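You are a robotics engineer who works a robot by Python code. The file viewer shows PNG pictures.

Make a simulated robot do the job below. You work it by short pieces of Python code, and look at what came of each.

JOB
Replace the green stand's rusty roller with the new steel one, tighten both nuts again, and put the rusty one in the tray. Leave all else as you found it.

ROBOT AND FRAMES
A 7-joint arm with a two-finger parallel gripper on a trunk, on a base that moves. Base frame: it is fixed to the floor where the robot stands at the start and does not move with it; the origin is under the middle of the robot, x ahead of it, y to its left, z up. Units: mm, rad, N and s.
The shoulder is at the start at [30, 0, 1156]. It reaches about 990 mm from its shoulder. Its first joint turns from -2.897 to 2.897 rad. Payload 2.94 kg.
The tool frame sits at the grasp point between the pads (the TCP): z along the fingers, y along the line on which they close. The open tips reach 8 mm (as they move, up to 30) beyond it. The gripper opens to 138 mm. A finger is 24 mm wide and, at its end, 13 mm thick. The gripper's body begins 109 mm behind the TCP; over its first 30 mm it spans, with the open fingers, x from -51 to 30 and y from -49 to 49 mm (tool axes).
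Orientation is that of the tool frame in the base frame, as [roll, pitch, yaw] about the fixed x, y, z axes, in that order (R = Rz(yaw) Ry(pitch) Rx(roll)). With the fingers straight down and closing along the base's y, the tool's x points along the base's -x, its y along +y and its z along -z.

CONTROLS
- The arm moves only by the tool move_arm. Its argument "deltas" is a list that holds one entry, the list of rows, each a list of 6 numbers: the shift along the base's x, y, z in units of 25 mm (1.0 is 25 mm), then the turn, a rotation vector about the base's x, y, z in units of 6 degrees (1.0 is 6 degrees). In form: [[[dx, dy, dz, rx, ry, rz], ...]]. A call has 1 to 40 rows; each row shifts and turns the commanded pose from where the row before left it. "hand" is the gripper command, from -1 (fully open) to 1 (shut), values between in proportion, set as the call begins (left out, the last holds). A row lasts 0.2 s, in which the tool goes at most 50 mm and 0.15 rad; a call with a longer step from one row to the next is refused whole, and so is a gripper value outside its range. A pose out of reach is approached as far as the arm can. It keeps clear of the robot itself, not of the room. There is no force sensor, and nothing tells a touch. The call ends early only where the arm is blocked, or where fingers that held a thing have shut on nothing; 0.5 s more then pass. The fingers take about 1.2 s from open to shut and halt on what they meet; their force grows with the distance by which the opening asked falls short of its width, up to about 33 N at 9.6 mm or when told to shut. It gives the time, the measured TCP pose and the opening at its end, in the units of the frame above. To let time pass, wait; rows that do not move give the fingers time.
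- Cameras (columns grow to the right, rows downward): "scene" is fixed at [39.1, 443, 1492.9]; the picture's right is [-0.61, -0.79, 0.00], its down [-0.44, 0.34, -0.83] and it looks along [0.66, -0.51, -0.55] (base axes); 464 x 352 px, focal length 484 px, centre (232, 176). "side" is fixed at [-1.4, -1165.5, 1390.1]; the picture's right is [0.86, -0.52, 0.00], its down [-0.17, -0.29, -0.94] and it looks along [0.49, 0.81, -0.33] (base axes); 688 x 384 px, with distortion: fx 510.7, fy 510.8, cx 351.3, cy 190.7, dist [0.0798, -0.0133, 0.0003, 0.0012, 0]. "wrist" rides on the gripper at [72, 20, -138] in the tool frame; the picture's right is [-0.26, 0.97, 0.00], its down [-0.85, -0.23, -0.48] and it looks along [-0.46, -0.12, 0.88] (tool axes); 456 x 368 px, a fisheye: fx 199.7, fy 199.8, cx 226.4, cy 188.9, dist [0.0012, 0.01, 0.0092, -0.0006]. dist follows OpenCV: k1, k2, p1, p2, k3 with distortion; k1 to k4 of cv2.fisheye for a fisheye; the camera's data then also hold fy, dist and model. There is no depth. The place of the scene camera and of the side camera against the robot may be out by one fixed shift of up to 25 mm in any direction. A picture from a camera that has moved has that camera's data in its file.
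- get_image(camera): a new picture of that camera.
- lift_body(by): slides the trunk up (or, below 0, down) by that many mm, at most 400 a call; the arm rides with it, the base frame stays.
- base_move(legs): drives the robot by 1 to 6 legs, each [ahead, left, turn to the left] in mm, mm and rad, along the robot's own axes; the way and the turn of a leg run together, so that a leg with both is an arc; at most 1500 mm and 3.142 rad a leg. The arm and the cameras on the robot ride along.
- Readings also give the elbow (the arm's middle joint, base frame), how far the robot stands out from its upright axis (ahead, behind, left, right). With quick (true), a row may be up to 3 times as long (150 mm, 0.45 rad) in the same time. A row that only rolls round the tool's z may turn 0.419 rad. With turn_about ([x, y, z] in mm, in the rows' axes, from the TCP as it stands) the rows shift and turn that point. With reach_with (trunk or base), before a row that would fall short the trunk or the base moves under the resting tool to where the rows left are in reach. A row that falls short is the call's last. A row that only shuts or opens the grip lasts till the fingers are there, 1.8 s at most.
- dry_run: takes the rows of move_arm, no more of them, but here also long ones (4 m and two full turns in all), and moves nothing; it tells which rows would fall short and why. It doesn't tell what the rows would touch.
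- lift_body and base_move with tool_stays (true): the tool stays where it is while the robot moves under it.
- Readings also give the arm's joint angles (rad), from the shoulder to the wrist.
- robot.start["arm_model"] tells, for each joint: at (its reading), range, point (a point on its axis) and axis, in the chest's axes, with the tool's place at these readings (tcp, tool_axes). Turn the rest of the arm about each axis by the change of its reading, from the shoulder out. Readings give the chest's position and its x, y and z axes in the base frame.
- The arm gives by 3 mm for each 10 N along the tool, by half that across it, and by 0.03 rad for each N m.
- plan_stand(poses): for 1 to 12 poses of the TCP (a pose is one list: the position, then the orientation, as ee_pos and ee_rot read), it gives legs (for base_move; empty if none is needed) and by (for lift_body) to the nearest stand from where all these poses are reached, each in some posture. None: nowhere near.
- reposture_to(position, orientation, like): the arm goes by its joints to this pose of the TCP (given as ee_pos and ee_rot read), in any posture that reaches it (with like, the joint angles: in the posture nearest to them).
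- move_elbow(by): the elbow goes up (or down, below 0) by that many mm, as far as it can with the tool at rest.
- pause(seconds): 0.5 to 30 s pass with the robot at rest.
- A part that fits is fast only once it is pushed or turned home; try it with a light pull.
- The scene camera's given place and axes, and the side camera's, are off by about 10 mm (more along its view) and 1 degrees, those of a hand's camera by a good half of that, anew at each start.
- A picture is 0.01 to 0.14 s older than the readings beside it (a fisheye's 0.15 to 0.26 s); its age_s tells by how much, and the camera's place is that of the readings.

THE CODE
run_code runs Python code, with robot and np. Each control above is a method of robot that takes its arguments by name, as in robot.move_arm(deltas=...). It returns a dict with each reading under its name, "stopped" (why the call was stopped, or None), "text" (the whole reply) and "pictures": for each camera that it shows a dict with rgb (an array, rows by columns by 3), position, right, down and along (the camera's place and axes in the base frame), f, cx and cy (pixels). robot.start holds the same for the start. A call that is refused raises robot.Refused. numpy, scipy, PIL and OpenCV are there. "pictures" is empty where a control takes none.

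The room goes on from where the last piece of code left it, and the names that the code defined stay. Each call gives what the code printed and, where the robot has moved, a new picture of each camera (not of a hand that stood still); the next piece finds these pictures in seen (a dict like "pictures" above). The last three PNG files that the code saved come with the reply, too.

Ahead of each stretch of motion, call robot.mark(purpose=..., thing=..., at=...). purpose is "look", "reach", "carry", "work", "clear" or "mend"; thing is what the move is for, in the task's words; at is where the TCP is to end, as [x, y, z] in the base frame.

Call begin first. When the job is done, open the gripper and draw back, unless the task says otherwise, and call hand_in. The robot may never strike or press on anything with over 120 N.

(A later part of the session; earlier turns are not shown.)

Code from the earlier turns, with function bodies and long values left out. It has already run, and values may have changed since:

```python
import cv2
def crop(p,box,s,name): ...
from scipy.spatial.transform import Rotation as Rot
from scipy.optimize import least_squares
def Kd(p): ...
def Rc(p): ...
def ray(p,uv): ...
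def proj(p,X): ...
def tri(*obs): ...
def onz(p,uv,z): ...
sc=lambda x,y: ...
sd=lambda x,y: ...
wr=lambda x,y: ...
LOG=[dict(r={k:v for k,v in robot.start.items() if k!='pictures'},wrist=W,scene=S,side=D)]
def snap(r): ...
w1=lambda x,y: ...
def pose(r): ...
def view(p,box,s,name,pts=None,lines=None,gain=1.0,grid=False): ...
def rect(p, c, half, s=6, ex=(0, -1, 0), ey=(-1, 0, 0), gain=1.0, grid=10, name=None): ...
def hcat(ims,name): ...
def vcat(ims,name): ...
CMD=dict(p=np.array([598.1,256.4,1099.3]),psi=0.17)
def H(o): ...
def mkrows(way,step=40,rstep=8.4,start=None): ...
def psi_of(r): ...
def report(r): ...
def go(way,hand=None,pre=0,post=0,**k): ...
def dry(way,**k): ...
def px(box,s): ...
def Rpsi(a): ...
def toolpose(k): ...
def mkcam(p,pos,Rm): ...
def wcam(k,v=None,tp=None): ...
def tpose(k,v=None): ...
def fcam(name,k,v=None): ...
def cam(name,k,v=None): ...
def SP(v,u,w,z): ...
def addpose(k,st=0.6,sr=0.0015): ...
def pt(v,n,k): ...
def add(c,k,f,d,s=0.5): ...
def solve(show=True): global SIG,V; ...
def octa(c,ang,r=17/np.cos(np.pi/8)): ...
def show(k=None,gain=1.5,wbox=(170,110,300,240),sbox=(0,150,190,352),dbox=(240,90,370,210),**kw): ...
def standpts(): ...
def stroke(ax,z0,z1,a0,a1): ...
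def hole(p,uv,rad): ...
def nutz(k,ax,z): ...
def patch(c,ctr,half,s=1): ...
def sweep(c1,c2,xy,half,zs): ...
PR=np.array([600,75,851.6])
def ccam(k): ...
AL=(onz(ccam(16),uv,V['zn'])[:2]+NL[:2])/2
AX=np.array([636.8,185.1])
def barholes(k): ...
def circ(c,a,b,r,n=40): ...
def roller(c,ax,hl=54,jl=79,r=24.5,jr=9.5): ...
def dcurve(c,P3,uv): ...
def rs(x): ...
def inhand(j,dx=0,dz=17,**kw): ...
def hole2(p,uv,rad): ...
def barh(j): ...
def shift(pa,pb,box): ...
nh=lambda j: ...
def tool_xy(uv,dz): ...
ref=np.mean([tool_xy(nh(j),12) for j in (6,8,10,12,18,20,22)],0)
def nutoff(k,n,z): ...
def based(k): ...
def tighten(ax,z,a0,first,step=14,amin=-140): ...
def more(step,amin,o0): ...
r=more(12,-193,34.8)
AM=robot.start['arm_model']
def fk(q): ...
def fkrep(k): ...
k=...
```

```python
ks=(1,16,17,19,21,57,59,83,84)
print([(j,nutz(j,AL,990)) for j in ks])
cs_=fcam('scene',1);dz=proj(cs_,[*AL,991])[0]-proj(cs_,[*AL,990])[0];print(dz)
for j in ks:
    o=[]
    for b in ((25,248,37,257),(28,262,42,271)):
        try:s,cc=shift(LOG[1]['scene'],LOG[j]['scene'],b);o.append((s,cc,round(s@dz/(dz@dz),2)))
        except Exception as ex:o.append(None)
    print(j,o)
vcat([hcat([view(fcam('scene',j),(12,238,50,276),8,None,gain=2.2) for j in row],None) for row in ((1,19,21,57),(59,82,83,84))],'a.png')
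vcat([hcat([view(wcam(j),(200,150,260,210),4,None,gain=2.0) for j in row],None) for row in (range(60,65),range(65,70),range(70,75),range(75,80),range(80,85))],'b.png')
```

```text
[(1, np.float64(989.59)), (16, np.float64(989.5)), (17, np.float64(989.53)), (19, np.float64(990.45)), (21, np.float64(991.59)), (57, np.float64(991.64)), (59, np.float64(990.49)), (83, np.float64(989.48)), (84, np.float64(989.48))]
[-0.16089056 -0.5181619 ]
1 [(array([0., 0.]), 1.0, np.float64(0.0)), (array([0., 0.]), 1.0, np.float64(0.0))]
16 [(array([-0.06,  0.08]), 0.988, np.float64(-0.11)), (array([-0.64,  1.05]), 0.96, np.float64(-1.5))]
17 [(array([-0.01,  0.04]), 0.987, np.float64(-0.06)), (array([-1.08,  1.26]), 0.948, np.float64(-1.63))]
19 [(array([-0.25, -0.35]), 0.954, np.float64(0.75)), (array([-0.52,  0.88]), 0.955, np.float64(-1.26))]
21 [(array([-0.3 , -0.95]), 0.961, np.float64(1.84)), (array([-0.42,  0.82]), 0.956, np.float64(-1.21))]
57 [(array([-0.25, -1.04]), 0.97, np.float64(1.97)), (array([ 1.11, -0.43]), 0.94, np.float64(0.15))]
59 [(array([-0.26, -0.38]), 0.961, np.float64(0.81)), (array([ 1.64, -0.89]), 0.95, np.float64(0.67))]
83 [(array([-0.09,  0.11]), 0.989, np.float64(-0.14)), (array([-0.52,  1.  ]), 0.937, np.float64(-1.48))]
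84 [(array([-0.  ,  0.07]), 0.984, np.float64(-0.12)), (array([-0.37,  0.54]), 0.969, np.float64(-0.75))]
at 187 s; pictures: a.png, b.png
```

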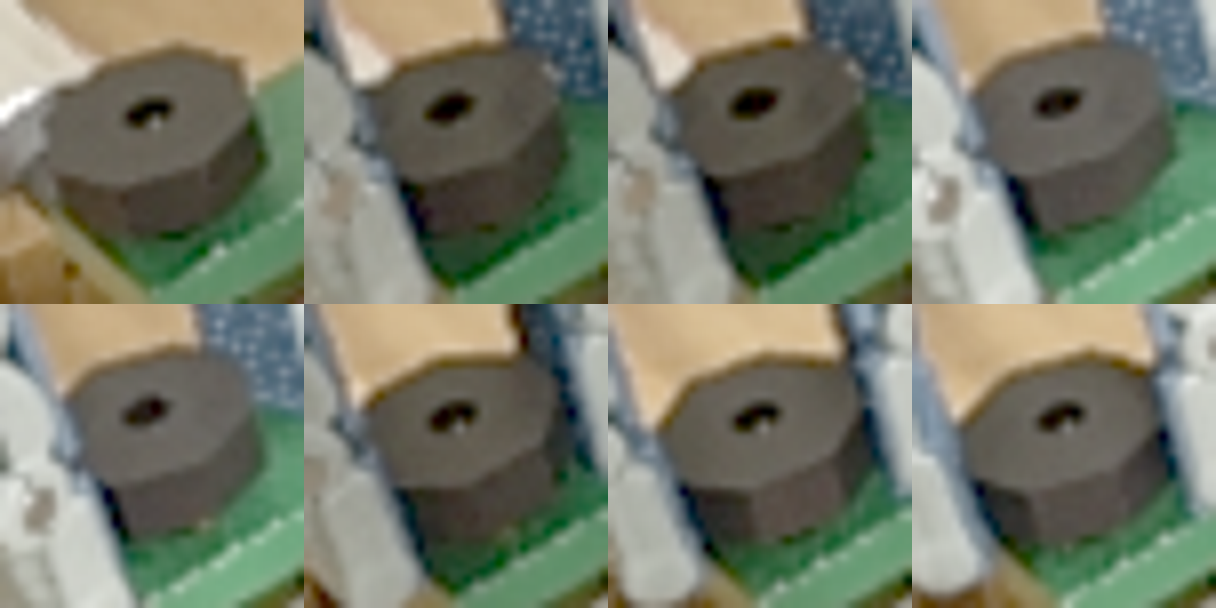

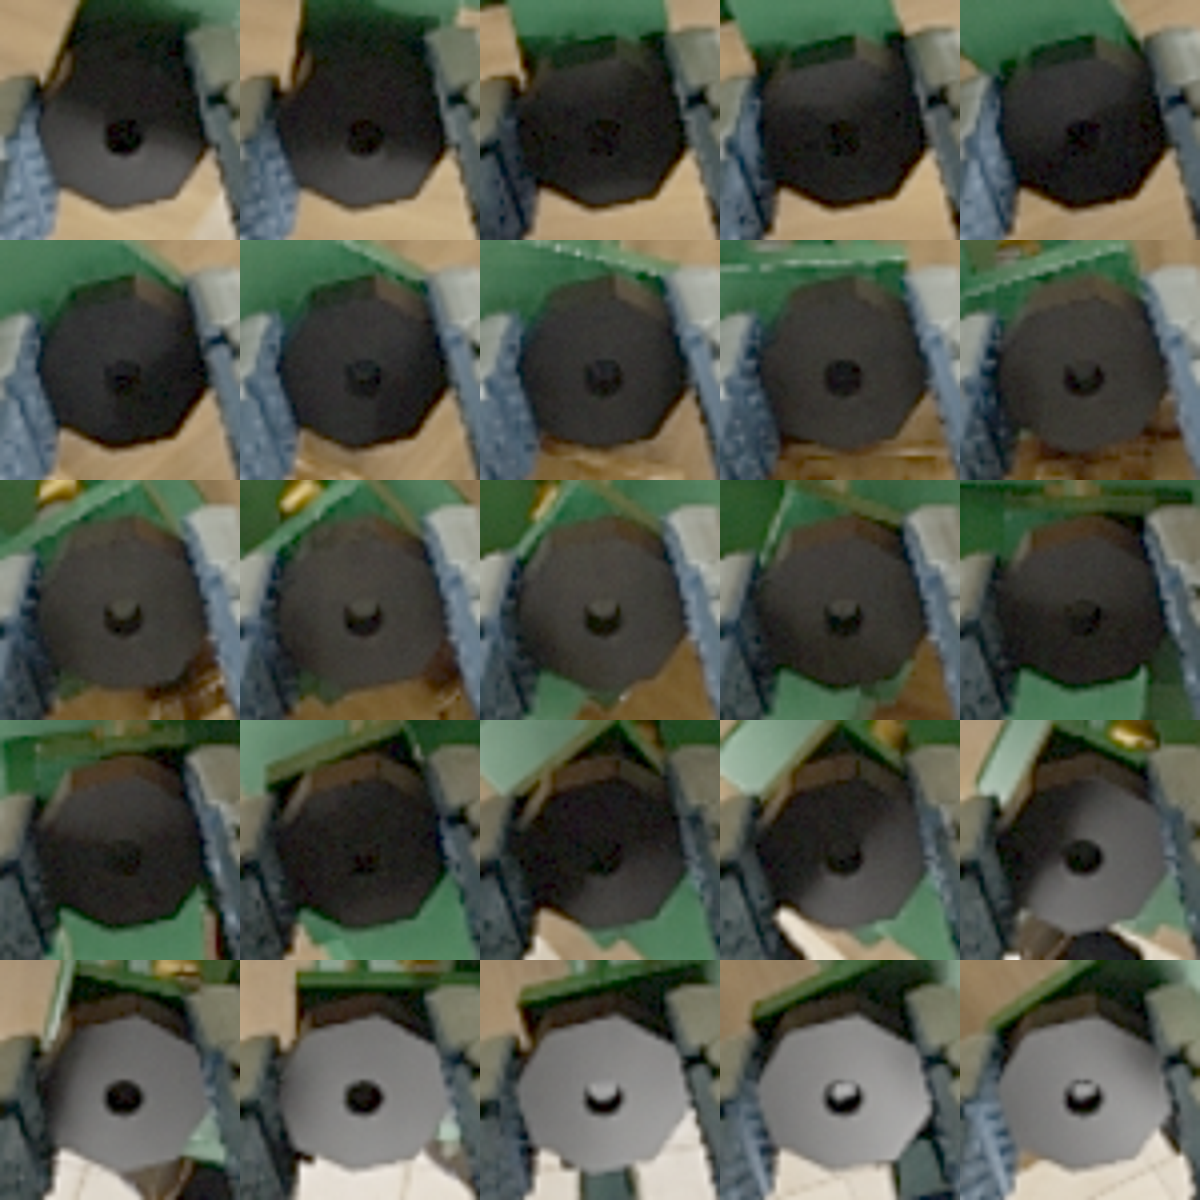

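```python
def relrot(pa,pb):
    A=cv2.cvtColor(pa['rgb'],cv2.COLOR_RGB2GRAY);B=cv2.cvtColor(pb['rgb'],cv2.COLOR_RGB2GRAY)
    m=np.zeros_like(A);cv2.circle(m,(226,189),205,255,-1);m[265:]=0;m[135:,135:345]=0
    p0=cv2.goodFeaturesToTrack(A,300,0.01,5,mask=m);p1,st,_=cv2.calcOpticalFlowPyrLK(A,B,p0,None,winSize=(13,13))
    c=wcam(1,tp=(np.zeros(3),np.eye(3)));ok=st[:,0]==1
    a=np.array([ray(c,q[0])[1] for q in p0[ok]]);b=np.array([ray(c,q[0])[1] for q in p1[ok]])
    o=c['position'];X=o+a*((183-o[2])/np.maximum(a[:,2:3],0.2))
    def f(x):
        Y=Rot.from_rotvec(x[:3]).apply(X)+x[3:]-o;return np.r_[((Y/np.linalg.norm(Y,axis=1)[:,None]-b)*200).ravel(),x[3:]*0.1]
    s=least_squares(f,np.zeros(6),loss='soft_l1',f_scale=0.1);return np.degrees(s.x[:3]).round(3),s.x[3:].round(2)
def fresh():
    r=robot.pause(seconds=0.5);e=snap(r);e['cmd']=(CMD['p'].copy(),CMD['psi']);e['contact']=True;report(r);return len(LOG)-1
ka=fresh()
r=go([(CMD['p'],CMD['psi'])],hand=H(50),post=2);kb=len(LOG)-1
print(relrot(LOG[ka]['wrist'],LOG[kb]['wrist']))
print('sign check (hand turned -12 deg):',relrot(LOG[84]['wrist'],LOG[ka]['wrist']))
hcat([view(wcam(j),(195,145,270,220),8,None,gain=1.8) for j in (ka,kb)],'a.png')
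```

```text
snap 85
stop None | t 187.8 | pos [597.8 369.  999.6] err [ 0.2  0.2 -2. ] | psi -192.0 (cmd -192.0) | tilt [-0.0001 -0.0006] | open 34.8 | q [-1.28  0.68 -1.25  2.01  0.76  1.04  3.01]
stop None | t 188.7 | pos [597.3 369.1 999.5] err [-0.3  0.3 -2.1] | psi -192.0 (cmd -192.0) | tilt [0.0003 0.0016] | open 49.8 | q [-1.28  0.68 -1.25  2.01  0.76  1.04  3.01]
snap 86
(array([-0.013, -0.045, -0.006]), array([0.01, 0.25, 1.12]))
sign check (hand turned -12 deg): (array([ 0.021, -0.148, -3.281]), array([ 0.9 , -0.61, -0.14]))
at 189 s; pictures: scene, wrist, side, a.png
```

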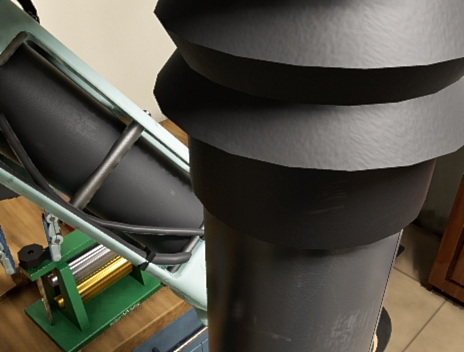

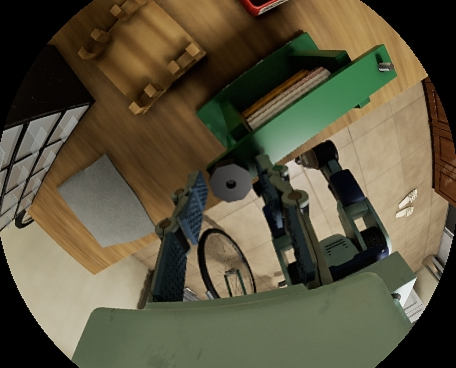

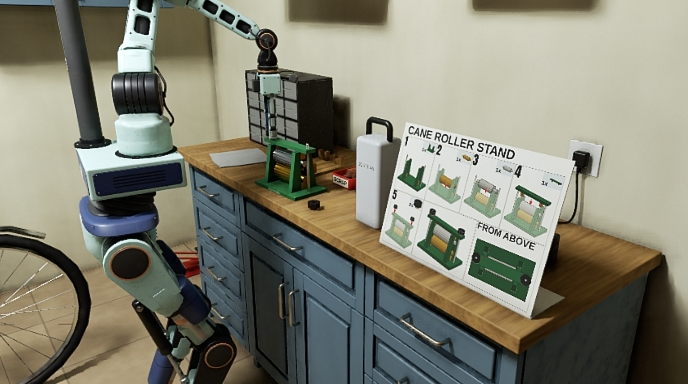

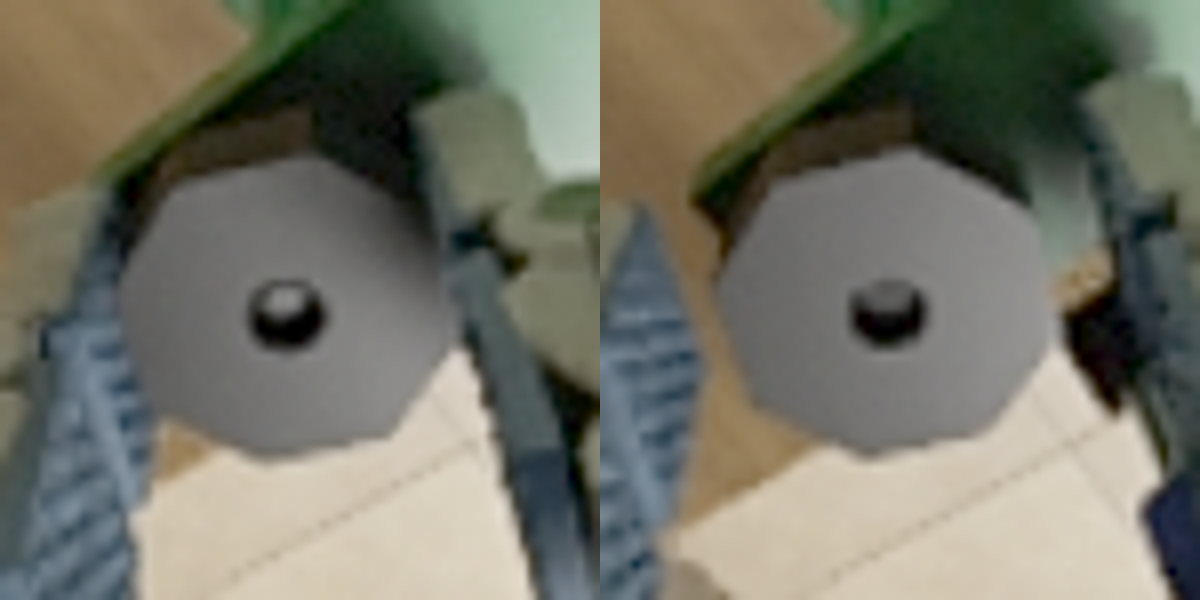

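```python
def based(k):
    return [shift(LOG[1]['scene'],LOG[k]['scene'],(20,300,45,325))[0],shift(LOG[1]['side'],LOG[k]['side'],(284,186,332,203))[0]]
robot.mark(purpose='work',thing='left nut',at=[*AL,1001.6])
r=go([([*AL,1002.0],33,40,23.9)])
r=go([([*AL,1002.0],18,40,15)],hand=1,pre=1);LOG[-1]['contact']=True
k0=len(LOG)-1;print(based(k0))
if psi_of(r)-CMD['psi']<0.9 and r['opening']<35.8 and np.abs(based(k0)).max()<0.3:
    r=more(15,-60,r['opening'])
k=len(LOG)-1;print([(round(LOG[j]['cmd'][1]),nutz(j,AL,990)) for j in range(k0-1,k+1)],based(k))
view(wcam(k),(185,135,285,235),7,'a.png',gain=1.8)
view(fcam('scene',k),(0,170,180,350),5,'b.png',gain=1.4,pts=standpts())
```

```text
stop None | t 191.5 | pos [597.  369.5 999.4] err [-0.6  0.7 -2.6] | psi 33.2 (cmd 33.0) | tilt [ 0.0028 -0.0025] | open 49.8 | q [-0.68  0.34 -0.42  2.01  0.18  0.83 -0.41]
snap 87
stop None | t 192.7 | pos [597.2 369.1 999.4] err [-0.4  0.3 -2.6] | psi 18.3 (cmd 18.0) | tilt [ 0.0014 -0.0012] | open 34.9 | q [-0.72  0.35 -0.47  2.01  0.2   0.83 -0.18]
snap 88
[array([-0.07,  0.04]), array([ 1.02, -0.67])]
[(33, np.float64(989.39)), (18, np.float64(989.36))] [array([-0.07,  0.04]), array([ 1.02, -0.67])]
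at 193 s; pictures: scene, wrist, side, a.png, b.png
```

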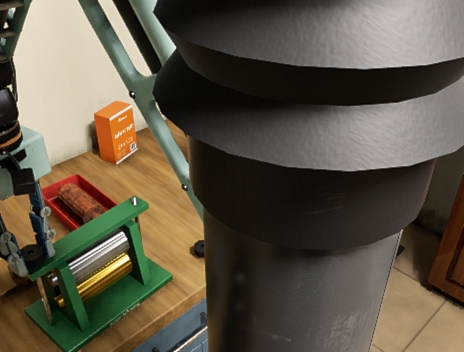

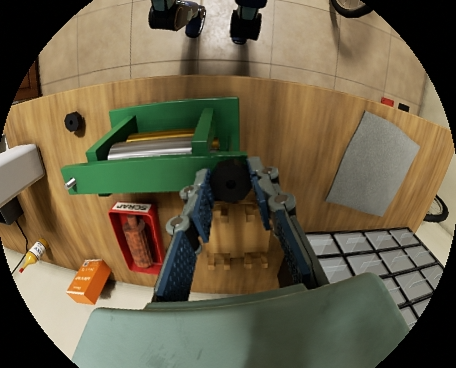

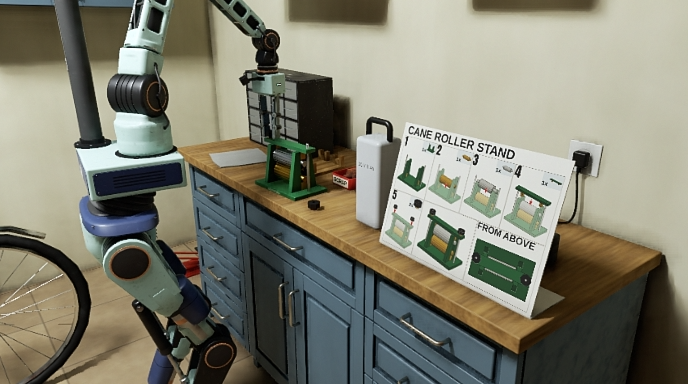

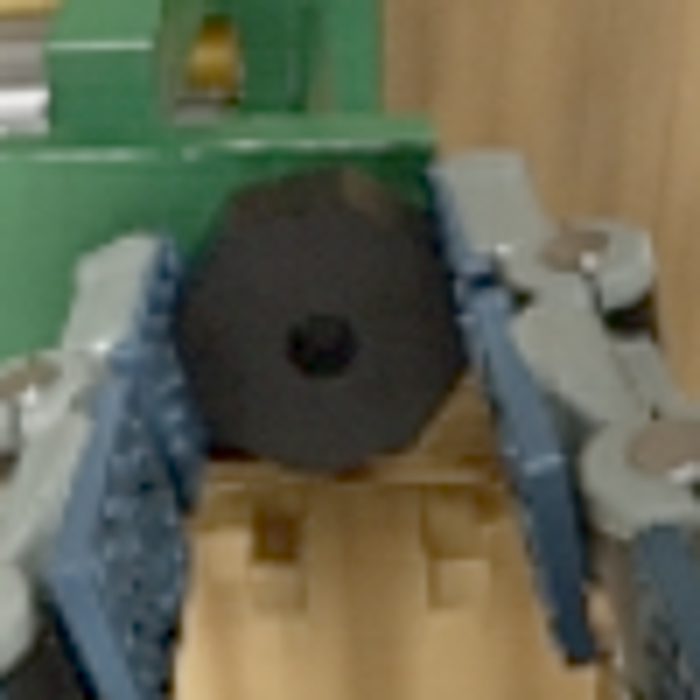

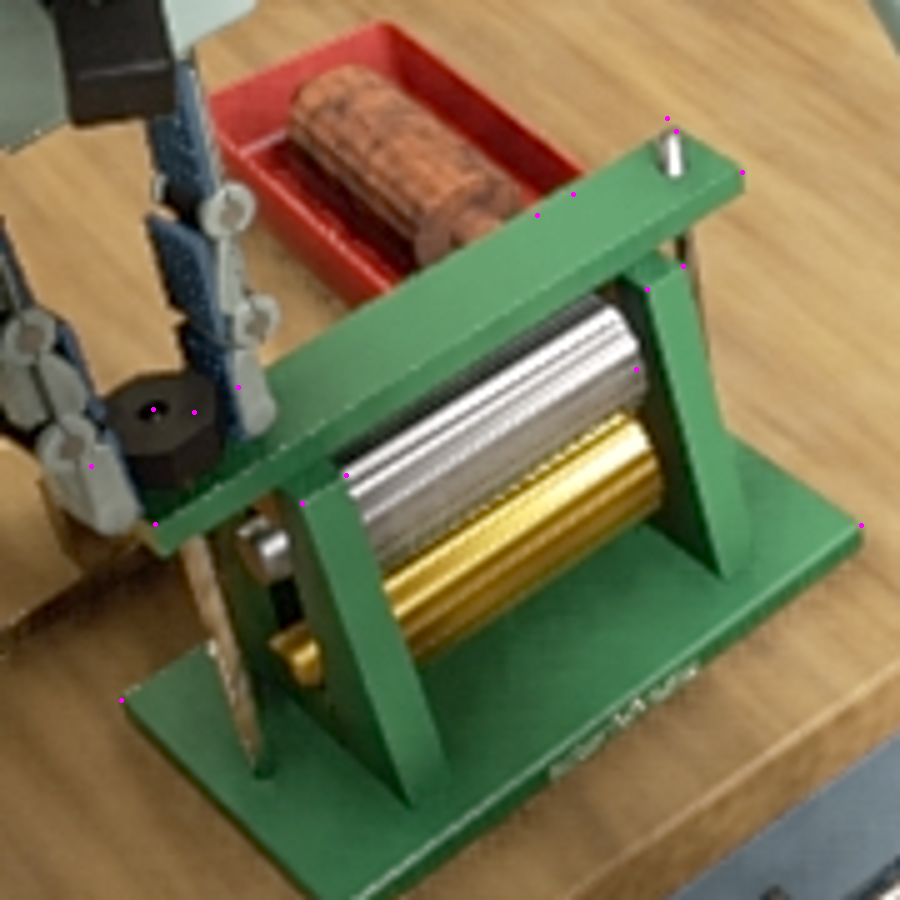

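```python
dzR=proj(cs_,[*AX,968])[0]-proj(cs_,[*AX,967])[0]
def barR(j):
    s,cc=shift(LOG[24]['scene'],LOG[j]['scene'],(139,199,153,216));s2,c2=shift(LOG[24]['side'],LOG[j]['side'],(300,149,316,157))
    return s,round(s@dzR/(dzR@dzR),2),s2
for j in (28,51,56,58,65,70,75,79,80,81,82,87,88):print(j,round(LOG[j]['cmd'][1]),barR(j))
hcat([view(fcam('scene',j),(112,188,158,234),9,None,gain=1.3) for j in (24,58,88)],'a.png')
hcat([view(fcam('side',j),(285,135,325,175),10,None,gain=1.5) for j in (24,58,88)],'b.png')
```

```text
28 102 (array([-0.04, -0.09]), np.float64(0.2), array([-0.11, -0.22]))
51 192 (array([-0.07, -0.02]), np.float64(0.06), array([0.6 , 2.06]))
56 -146 (array([-0.04,  0.01]), np.float64(-0.01), array([0.51, 1.67]))
58 -146 (array([-0.06,  0.01]), np.float64(-0.0), array([0.51, 1.8 ]))
65 64 (array([-0.04, -0.02]), np.float64(0.05), array([0.59, 1.87]))
70 -6 (array([-0.04, -0.01]), np.float64(0.03), array([0.57, 1.83]))
75 -76 (array([-0.04,  0.04]), np.float64(-0.07), array([0.58, 1.97]))
79 -132 (array([-0.05,  0.01]), np.float64(-0.01), array([0.55, 1.88]))
80 -144 (array([-0.04,  0.02]), np.float64(-0.03), array([0.51, 1.87]))
81 -156 (array([-0.05, -0.05]), np.float64(0.12), array([0.55, 1.84]))
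82 -168 (array([-0.12, -0.22]), np.float64(0.5), array([0.4, 0.8]))
87 33 (array([-0.19, -0.69]), np.float64(1.5), array([ 0.2 , -0.02]))
88 18 (array([-0.3 , -1.03]), np.float64(2.25), array([ 0.28, -0.29]))
at 193 s; pictures: a.png, b.png
```

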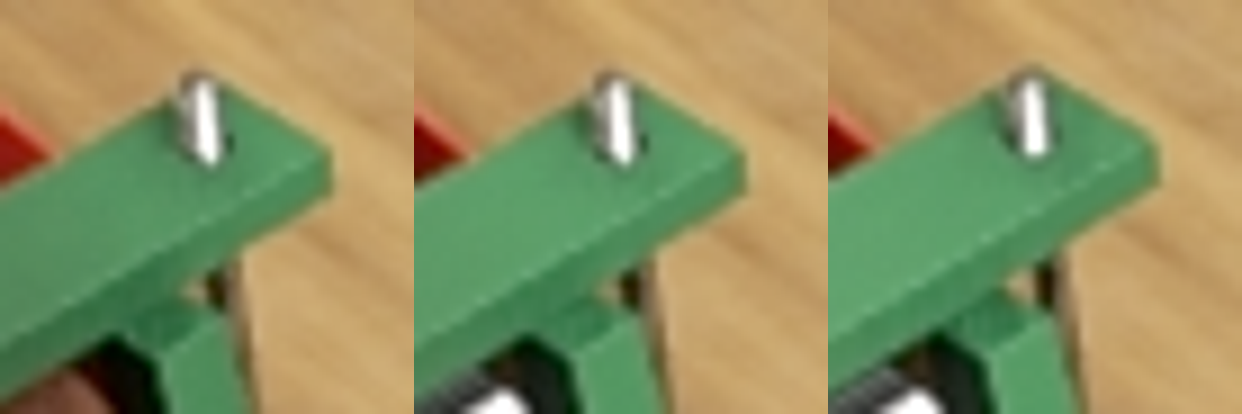

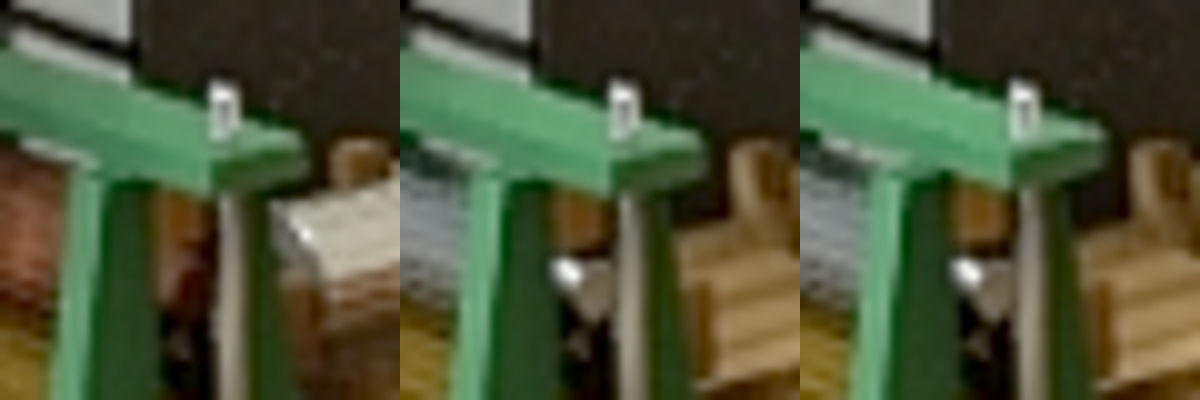

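```python
robot.mark(purpose='mend',thing='left nut',at=[*AL,1002.2])
r=go([([*AL,1002.2],73,40,14)],post=3);LOG[-1]['contact']=True
k=len(LOG)-1;print(barR(k))
LANG=73
hcat([view(fcam('scene',j),(112,188,158,234),9,None,gain=1.3) for j in (24,88,k)],'a.png')
```

```text
stop None | t 194.1 | pos [597.3 368.9 999.6] err [-0.3  0.1 -2.6] | psi 73.0 (cmd 73.0) | tilt [ 0.0031 -0.002 ] | open 34.9 | q [-0.54  0.32 -0.26  2.01  0.11  0.82 -1.04]
snap 89
(array([-0.05, -0.05]), np.float64(0.12), array([0.6 , 1.97]))
at 194 s; pictures: scene, wrist, side, a.png
```

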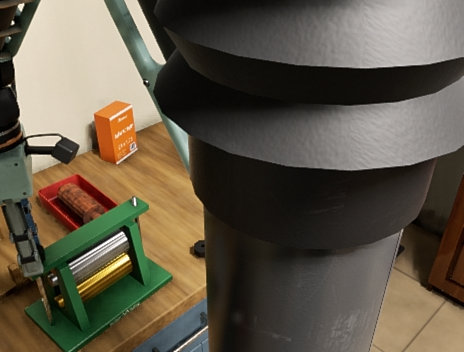

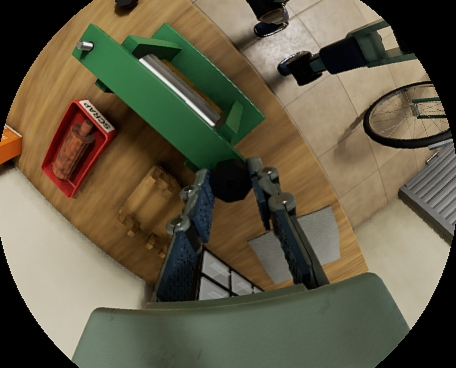

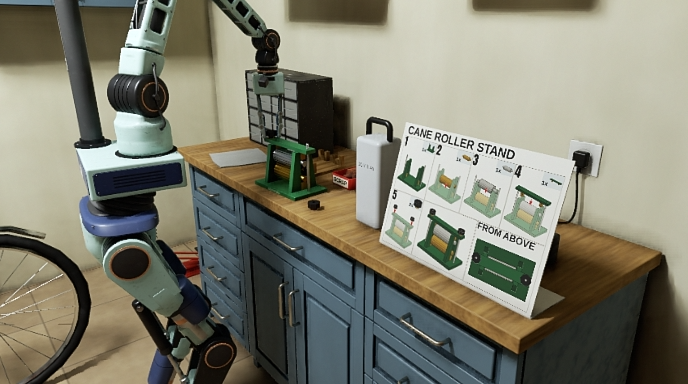

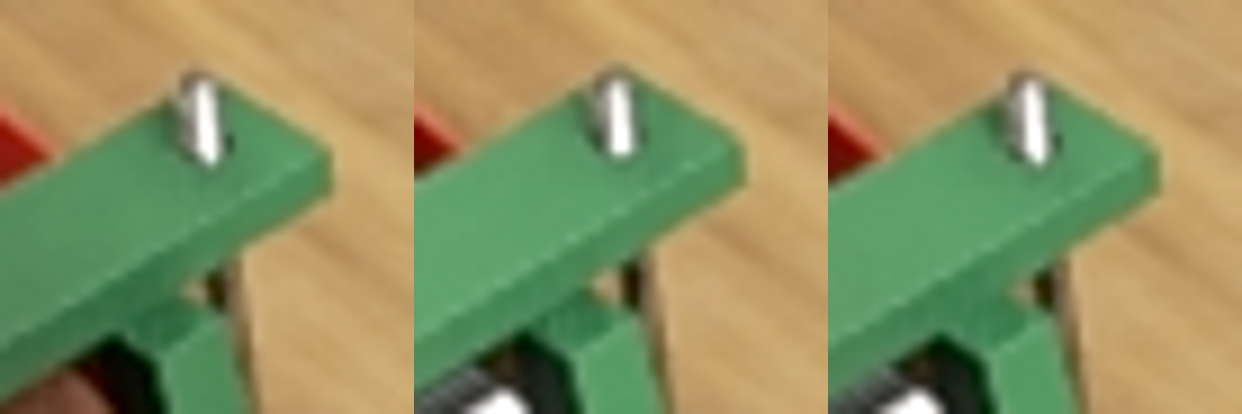

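```python
print([fkrep(j)[0].round(1)-LOG[j]['cmd'][0] for j in (86,87,88,89)])
CMD['p']=CMD['p']+[0,0,-1.2]
robot.mark(purpose='clear',thing='left nut',at=[*AL,1035])
r=go([([*AL,1035],73,18)],hand=H(54),pre=1)
robot.mark(purpose='reach',thing='right nut',at=list(PR))
r=go([([598,345,1052],66),([600,110,1048],18),([600,75,1005],1),([600,75,890],-33),(PR+[0,0,8],-33,15)],post=3)
k=len(LOG)-1
print(fkrep(k)[0].round(1),fkrep(15)[0].round(1))
uv=hole(LOG[k]['wrist'],(230.3,179.5),(8,8));print(uv,tool_xy(uv,20)-ref)
view(wcam(k),(185,135,285,235),7,'a.png',gain=1.8,lines=[octa([600,75,839.6],12)])
```

```text
[array([ 0.00260006,  0.38697176, -0.49027778]), array([-0.19739994,  0.88697176, -0.4       ]), array([ 0.10260006,  0.48697176, -0.7       ]), array([-0.59739994,  0.38697176, -1.1       ])]
stop None | t 196.4 | pos [ 599.4  368.8 1034.7] err [ 1.8 -0.  -0.3] | psi 73.0 (cmd 73.0) | tilt [ 0.0031 -0.002 ] | open 53.7 | q [-0.55  0.27 -0.26  1.97  0.09  0.91 -1.03]
snap 90
stop None | t 200.6 | pos [599.7  74.5 859. ] err [-0.3 -0.5 -0.6] | psi -32.9 (cmd -33.0) | tilt [-0.0014 -0.0022] | open 53.7 | q [-0.08  0.72 -0.55  2.02  0.67  0.59 -0.36]
snap 91
[600.1  76.  858.1] [599.6  74.9 851.9]
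[229.67221356 181.03524207] [-1.35503224 -0.92904191  8.        ]
at 201 s; pictures: scene, wrist, side, a.png
```

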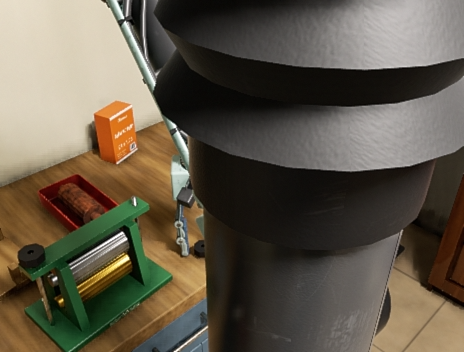

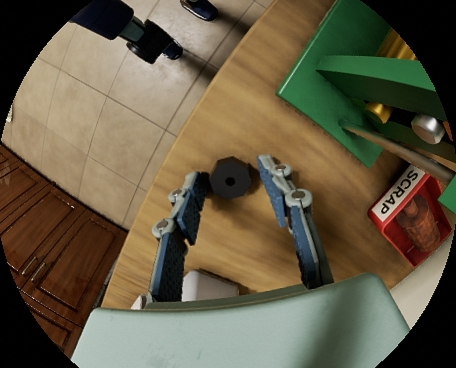

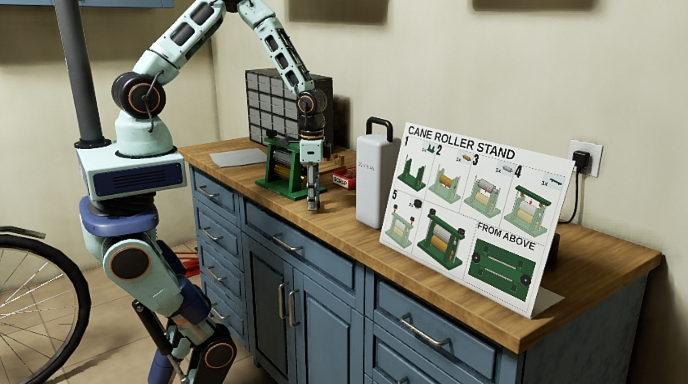

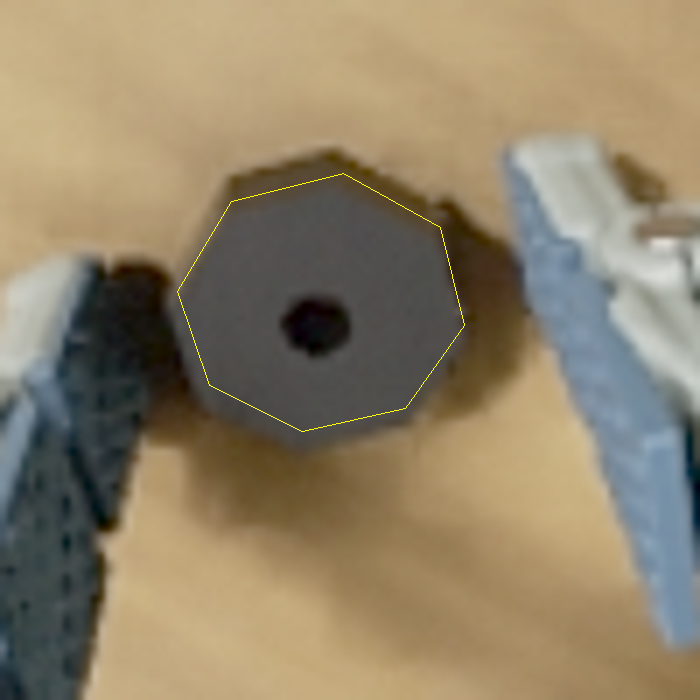

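```python
d=Rpsi(-33)@(tool_xy(uv,18.8)-ref);print(d)
CMD['p']=CMD['p']+[0,0,-1.0]
G=CMD['p']+d
r=go([(G,-33,4)])
robot.mark(purpose='carry',thing='right nut',at=[*AX,1005])
way=[(G+[0,0,12],-33,6),([600,75,905],-20),([600,75,1010],45),([604,90,1042],85),([634,175,1042],165),([*AX,1032],180,12),([*AX,1023],180,5)]
dry(way)
r=go(way,hand=1,pre=1,post=3)
k=len(LOG)-1
print(nh(k),tool_xy(nh(k),12)-ref,fkrep(k)[0].round(1),tpose(k)[0].round(1))
print(nutoff(k,'R',1011),nutoff(12,'R',996.2))
view(wcam(k),(90,80,300,280),4,'a.png',gain=1.5,pts=standpts()[:-1])
view(fcam('scene',k),(95,155,175,235),10,'b.png',gain=1.5,pts=[[*AX,1011],[*AX,983]])
view(fcam('side',k),(280,110,340,165),15,'c.png',gain=1.5,pts=[[*AX,1011],[*AX,983]])
```

```text
[ 0.21021554 -1.08181235 -6.8       ]
stop None | t 201.3 | pos [600.3  73.1 851.9] err [ 0.1 -0.8  0.1] | psi -32.9 (cmd -33.0) | tilt [-0.002   0.0006] | open 53.7 | q [-0.07  0.74 -0.54  2.02  0.68  0.58 -0.37]
snap 92
every row is in reach
stop None | t 208.9 | pos [ 637.6  184.6 1022.4] err [ 0.8 -0.5 -0.6] | psi 179.7 (cmd 180.0) | tilt [-0.001   0.0036] | open 34.6 | q [ 0.68  0.4   0.69  1.92 -0.31  0.93 -2.98]
snap 93
[230.04 182.26] [ 1.36679467e+00 -1.15196076e-02 -3.55271368e-15] [ 637.2  185.2 1023.4] [ 637.2  185.5 1023.2]
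[0.33 0.29] [-0.29 -0.64]
at 209 s; pictures: scene, wrist, side, a.png, b.png, c.png
```

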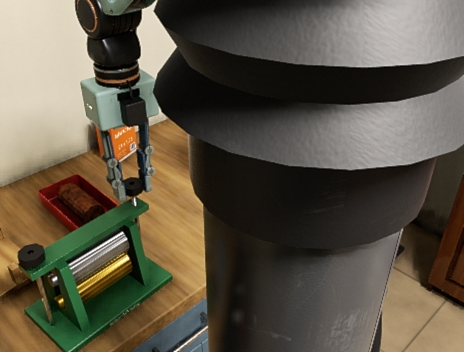

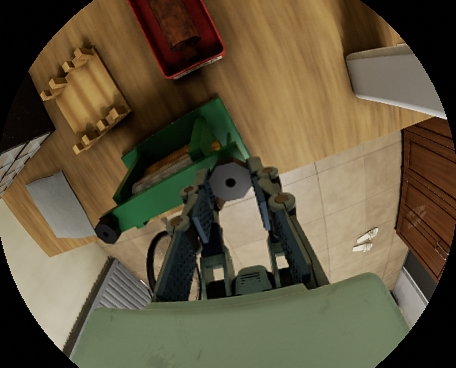

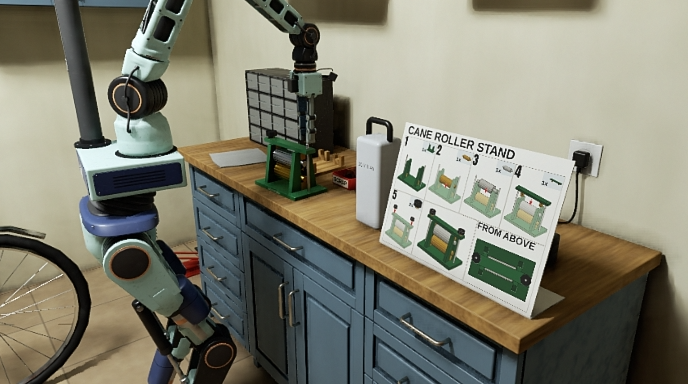

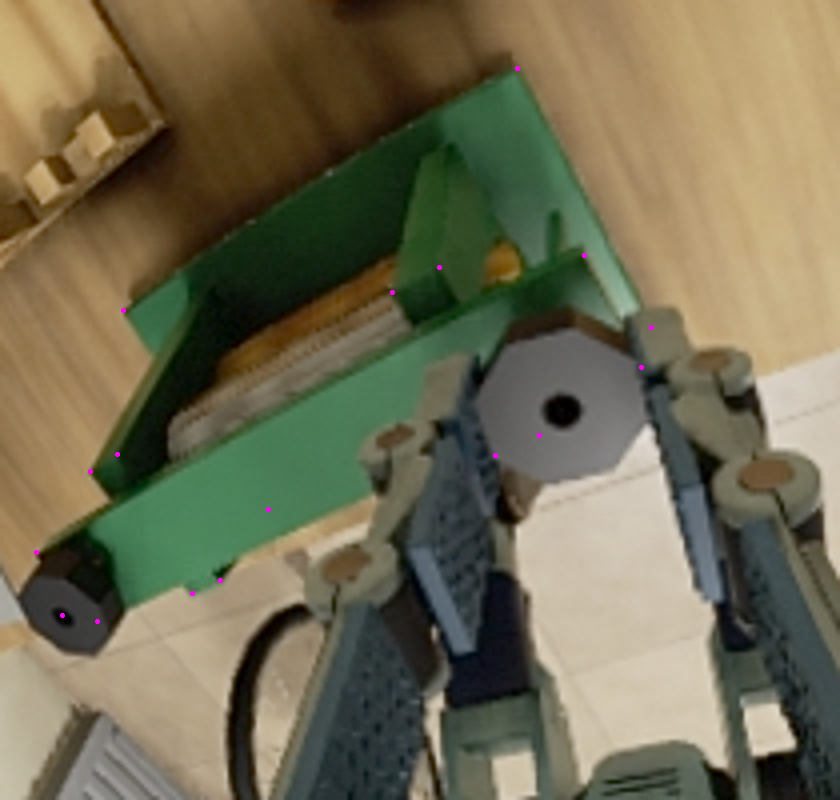

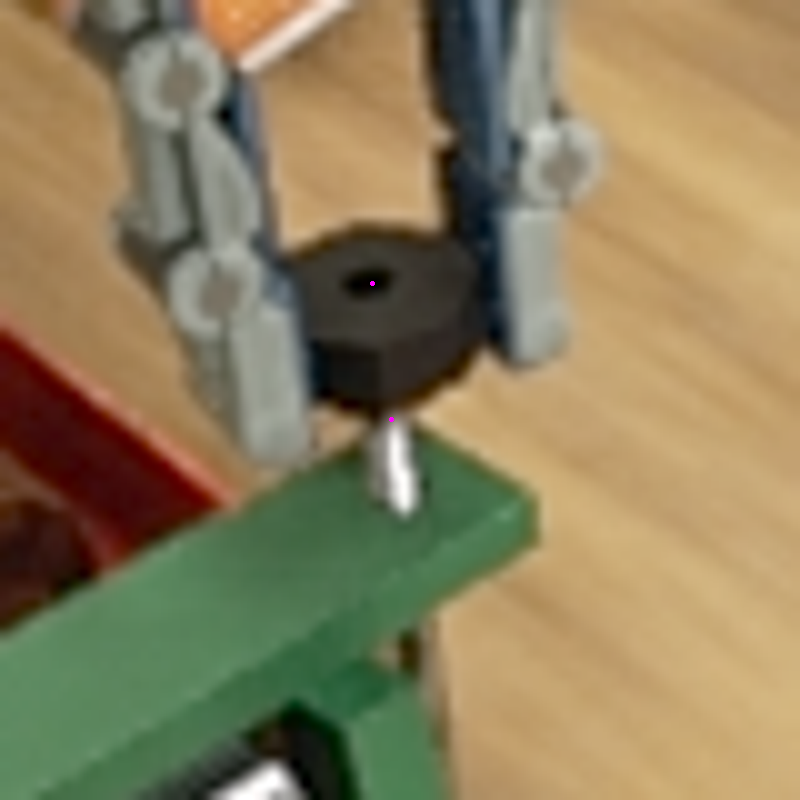

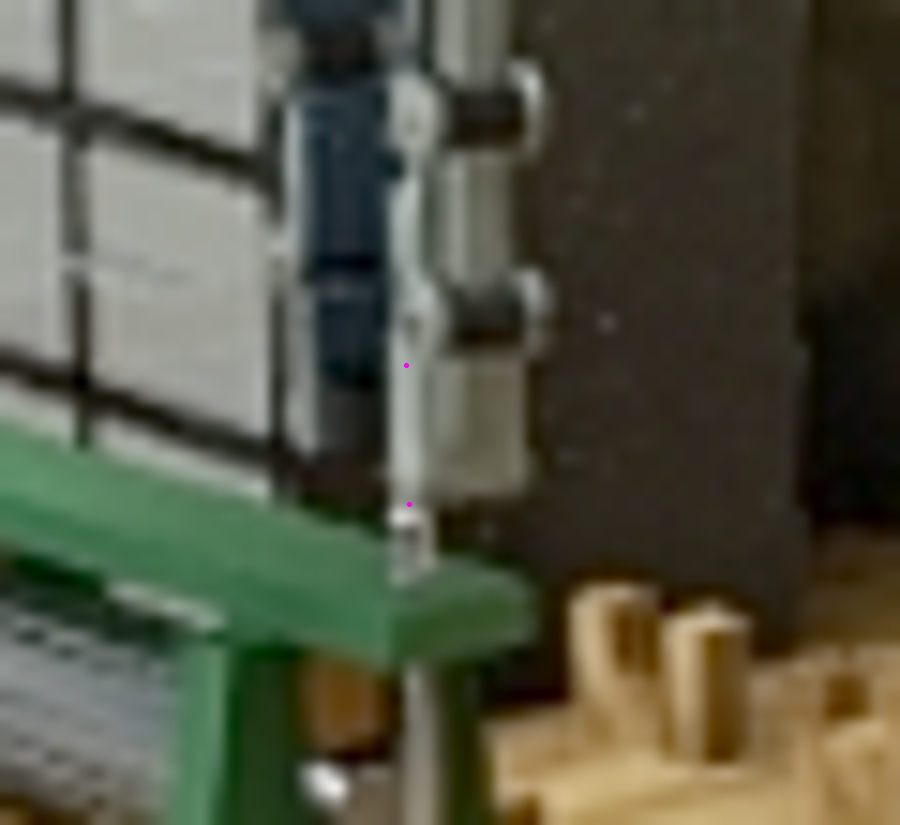

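```python
A2=AX+[-1.1,-0.5]
r=go([([*A2,1022],180,3),([*A2,1013],180,2)],post=3)
k=len(LOG)-1
print(nh(k),nutz(k,AX,1000),nutoff(k,'R',1000.5),fkrep(k)[0].round(1),[(j,nutz(j,AX,991)) for j in (1,7,9,11)])
view(fcam('scene',k),(95,155,175,235),10,'b.png',gain=1.5,pts=[[*AX,1001]])
```

```text
stop None | t 210.8 | pos [ 636.6  184.6 1013.3] err [0.9 0.  0.3] | psi 179.7 (cmd 180.0) | tilt [-0.001   0.0016] | open 34.6 | q [ 0.71  0.43  0.73  1.93 -0.35  0.92 -2.95]
snap 94
[229.98 182.24] 1000.74 [ 0.12 -0.31] [ 635.5  184.8 1013.8] [(1, np.float64(989.89)), (7, np.float64(990.6)), (9, np.float64(992.21)), (11, np.float64(993.18))]
at 211 s; pictures: scene, wrist, side, b.png
```

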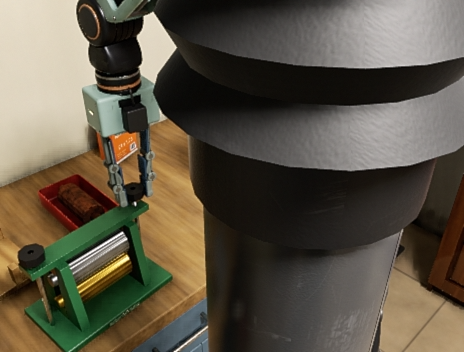

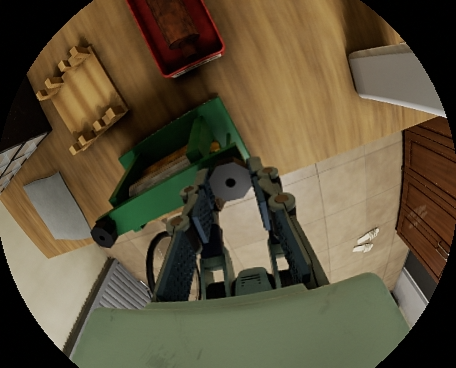

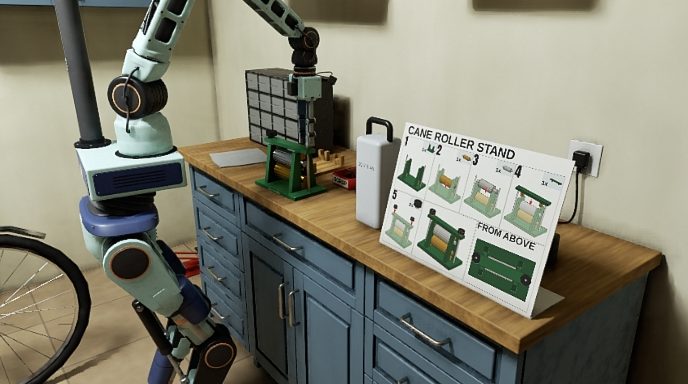

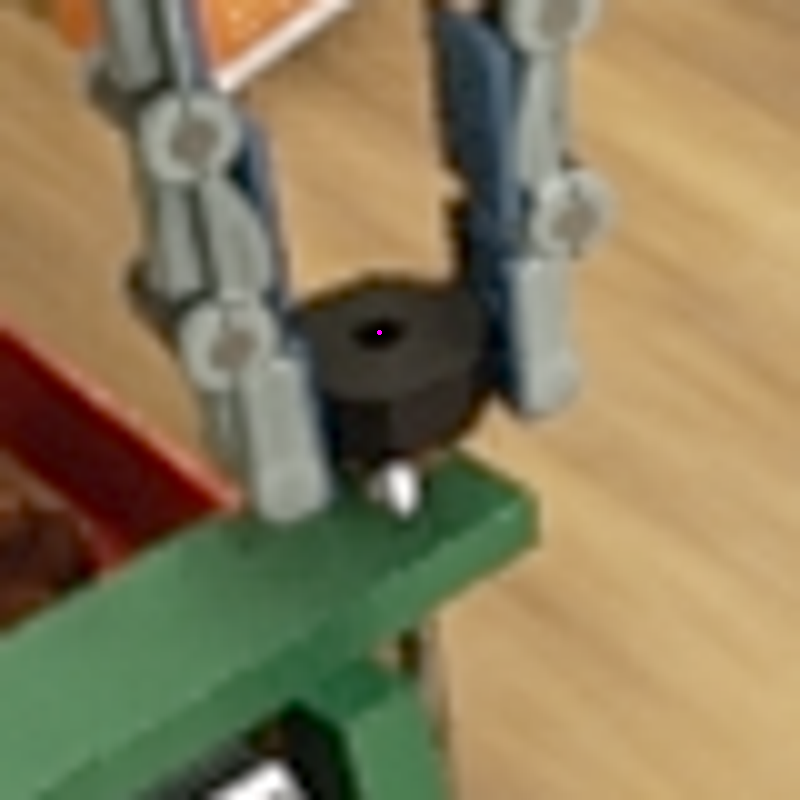

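```python
robot.mark(purpose='work',thing='right nut',at=[*AX,1002.5])
orb=lambda a:AX+[0,-0.2]-1.0*Rpsi(a)[:2,0]
way=[([*orb(180),1004.4],180,3),([*orb(144),1004.3],144,40,12)]+[([*orb(a),1004.3-(144-a)/288],a,40,23.9) for a in np.linspace(144,-190,8)[1:]]
r=go(way,post=1);LOG[-1]['contact']=True
k=len(LOG)-1;print(nh(k),nutz(k,AX,992))
r=go([([*AX,1003.8],170,40,23.9)],hand=H(50),pre=1)
k=len(LOG)-1;n1=nutz(k,AX,992);print(nh(k),n1)
if 991.5<n1<992.8:
    r=go([([*AX,1002.6],-190,40,23.9)],hand=1,pre=1,post=1);LOG[-1]['contact']=True
    k=len(LOG)-1;print(nh(k),nutz(k,AX,991))
view(wcam(k),(185,135,285,235),7,'a.png',gain=1.8)
view(fcam('scene',k),(0,170,180,350),5,'b.png',gain=1.4,pts=standpts())
```

```text
stop None | t 215.4 | pos [ 636.6  185.  1005.2] err [ 0.8 -0.1  2.1] | psi -190.5 (cmd -190.0) | tilt [0.0005 0.0025] | open 34.6 | q [-0.36  0.41 -0.58  1.94  0.29  0.88  2.96]
snap 95
[229.92 182.25] 992.22
stop None | t 219.7 | pos [ 637.   185.4 1002.9] err [ 0.2  0.3 -0.9] | psi 170.3 (cmd 170.0) | tilt [0.0026 0.0032] | open 49.7 | q [ 0.69  0.44  0.7   1.94 -0.36  0.89 -2.78]
snap 96
[229.67 183.99] 992.24
stop None | t 224.0 | pos [ 637.4  185.2 1001.1] err [ 0.6  0.1 -1.5] | psi -190.1 (cmd -190.0) | tilt [0.0026 0.0032] | open 34.8 | q [-0.39  0.42 -0.61  1.94  0.32  0.87  2.93]
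snap 97
[230.31 184.05] 990.71
at 224 s; pictures: scene, wrist, side, a.png, b.png
```

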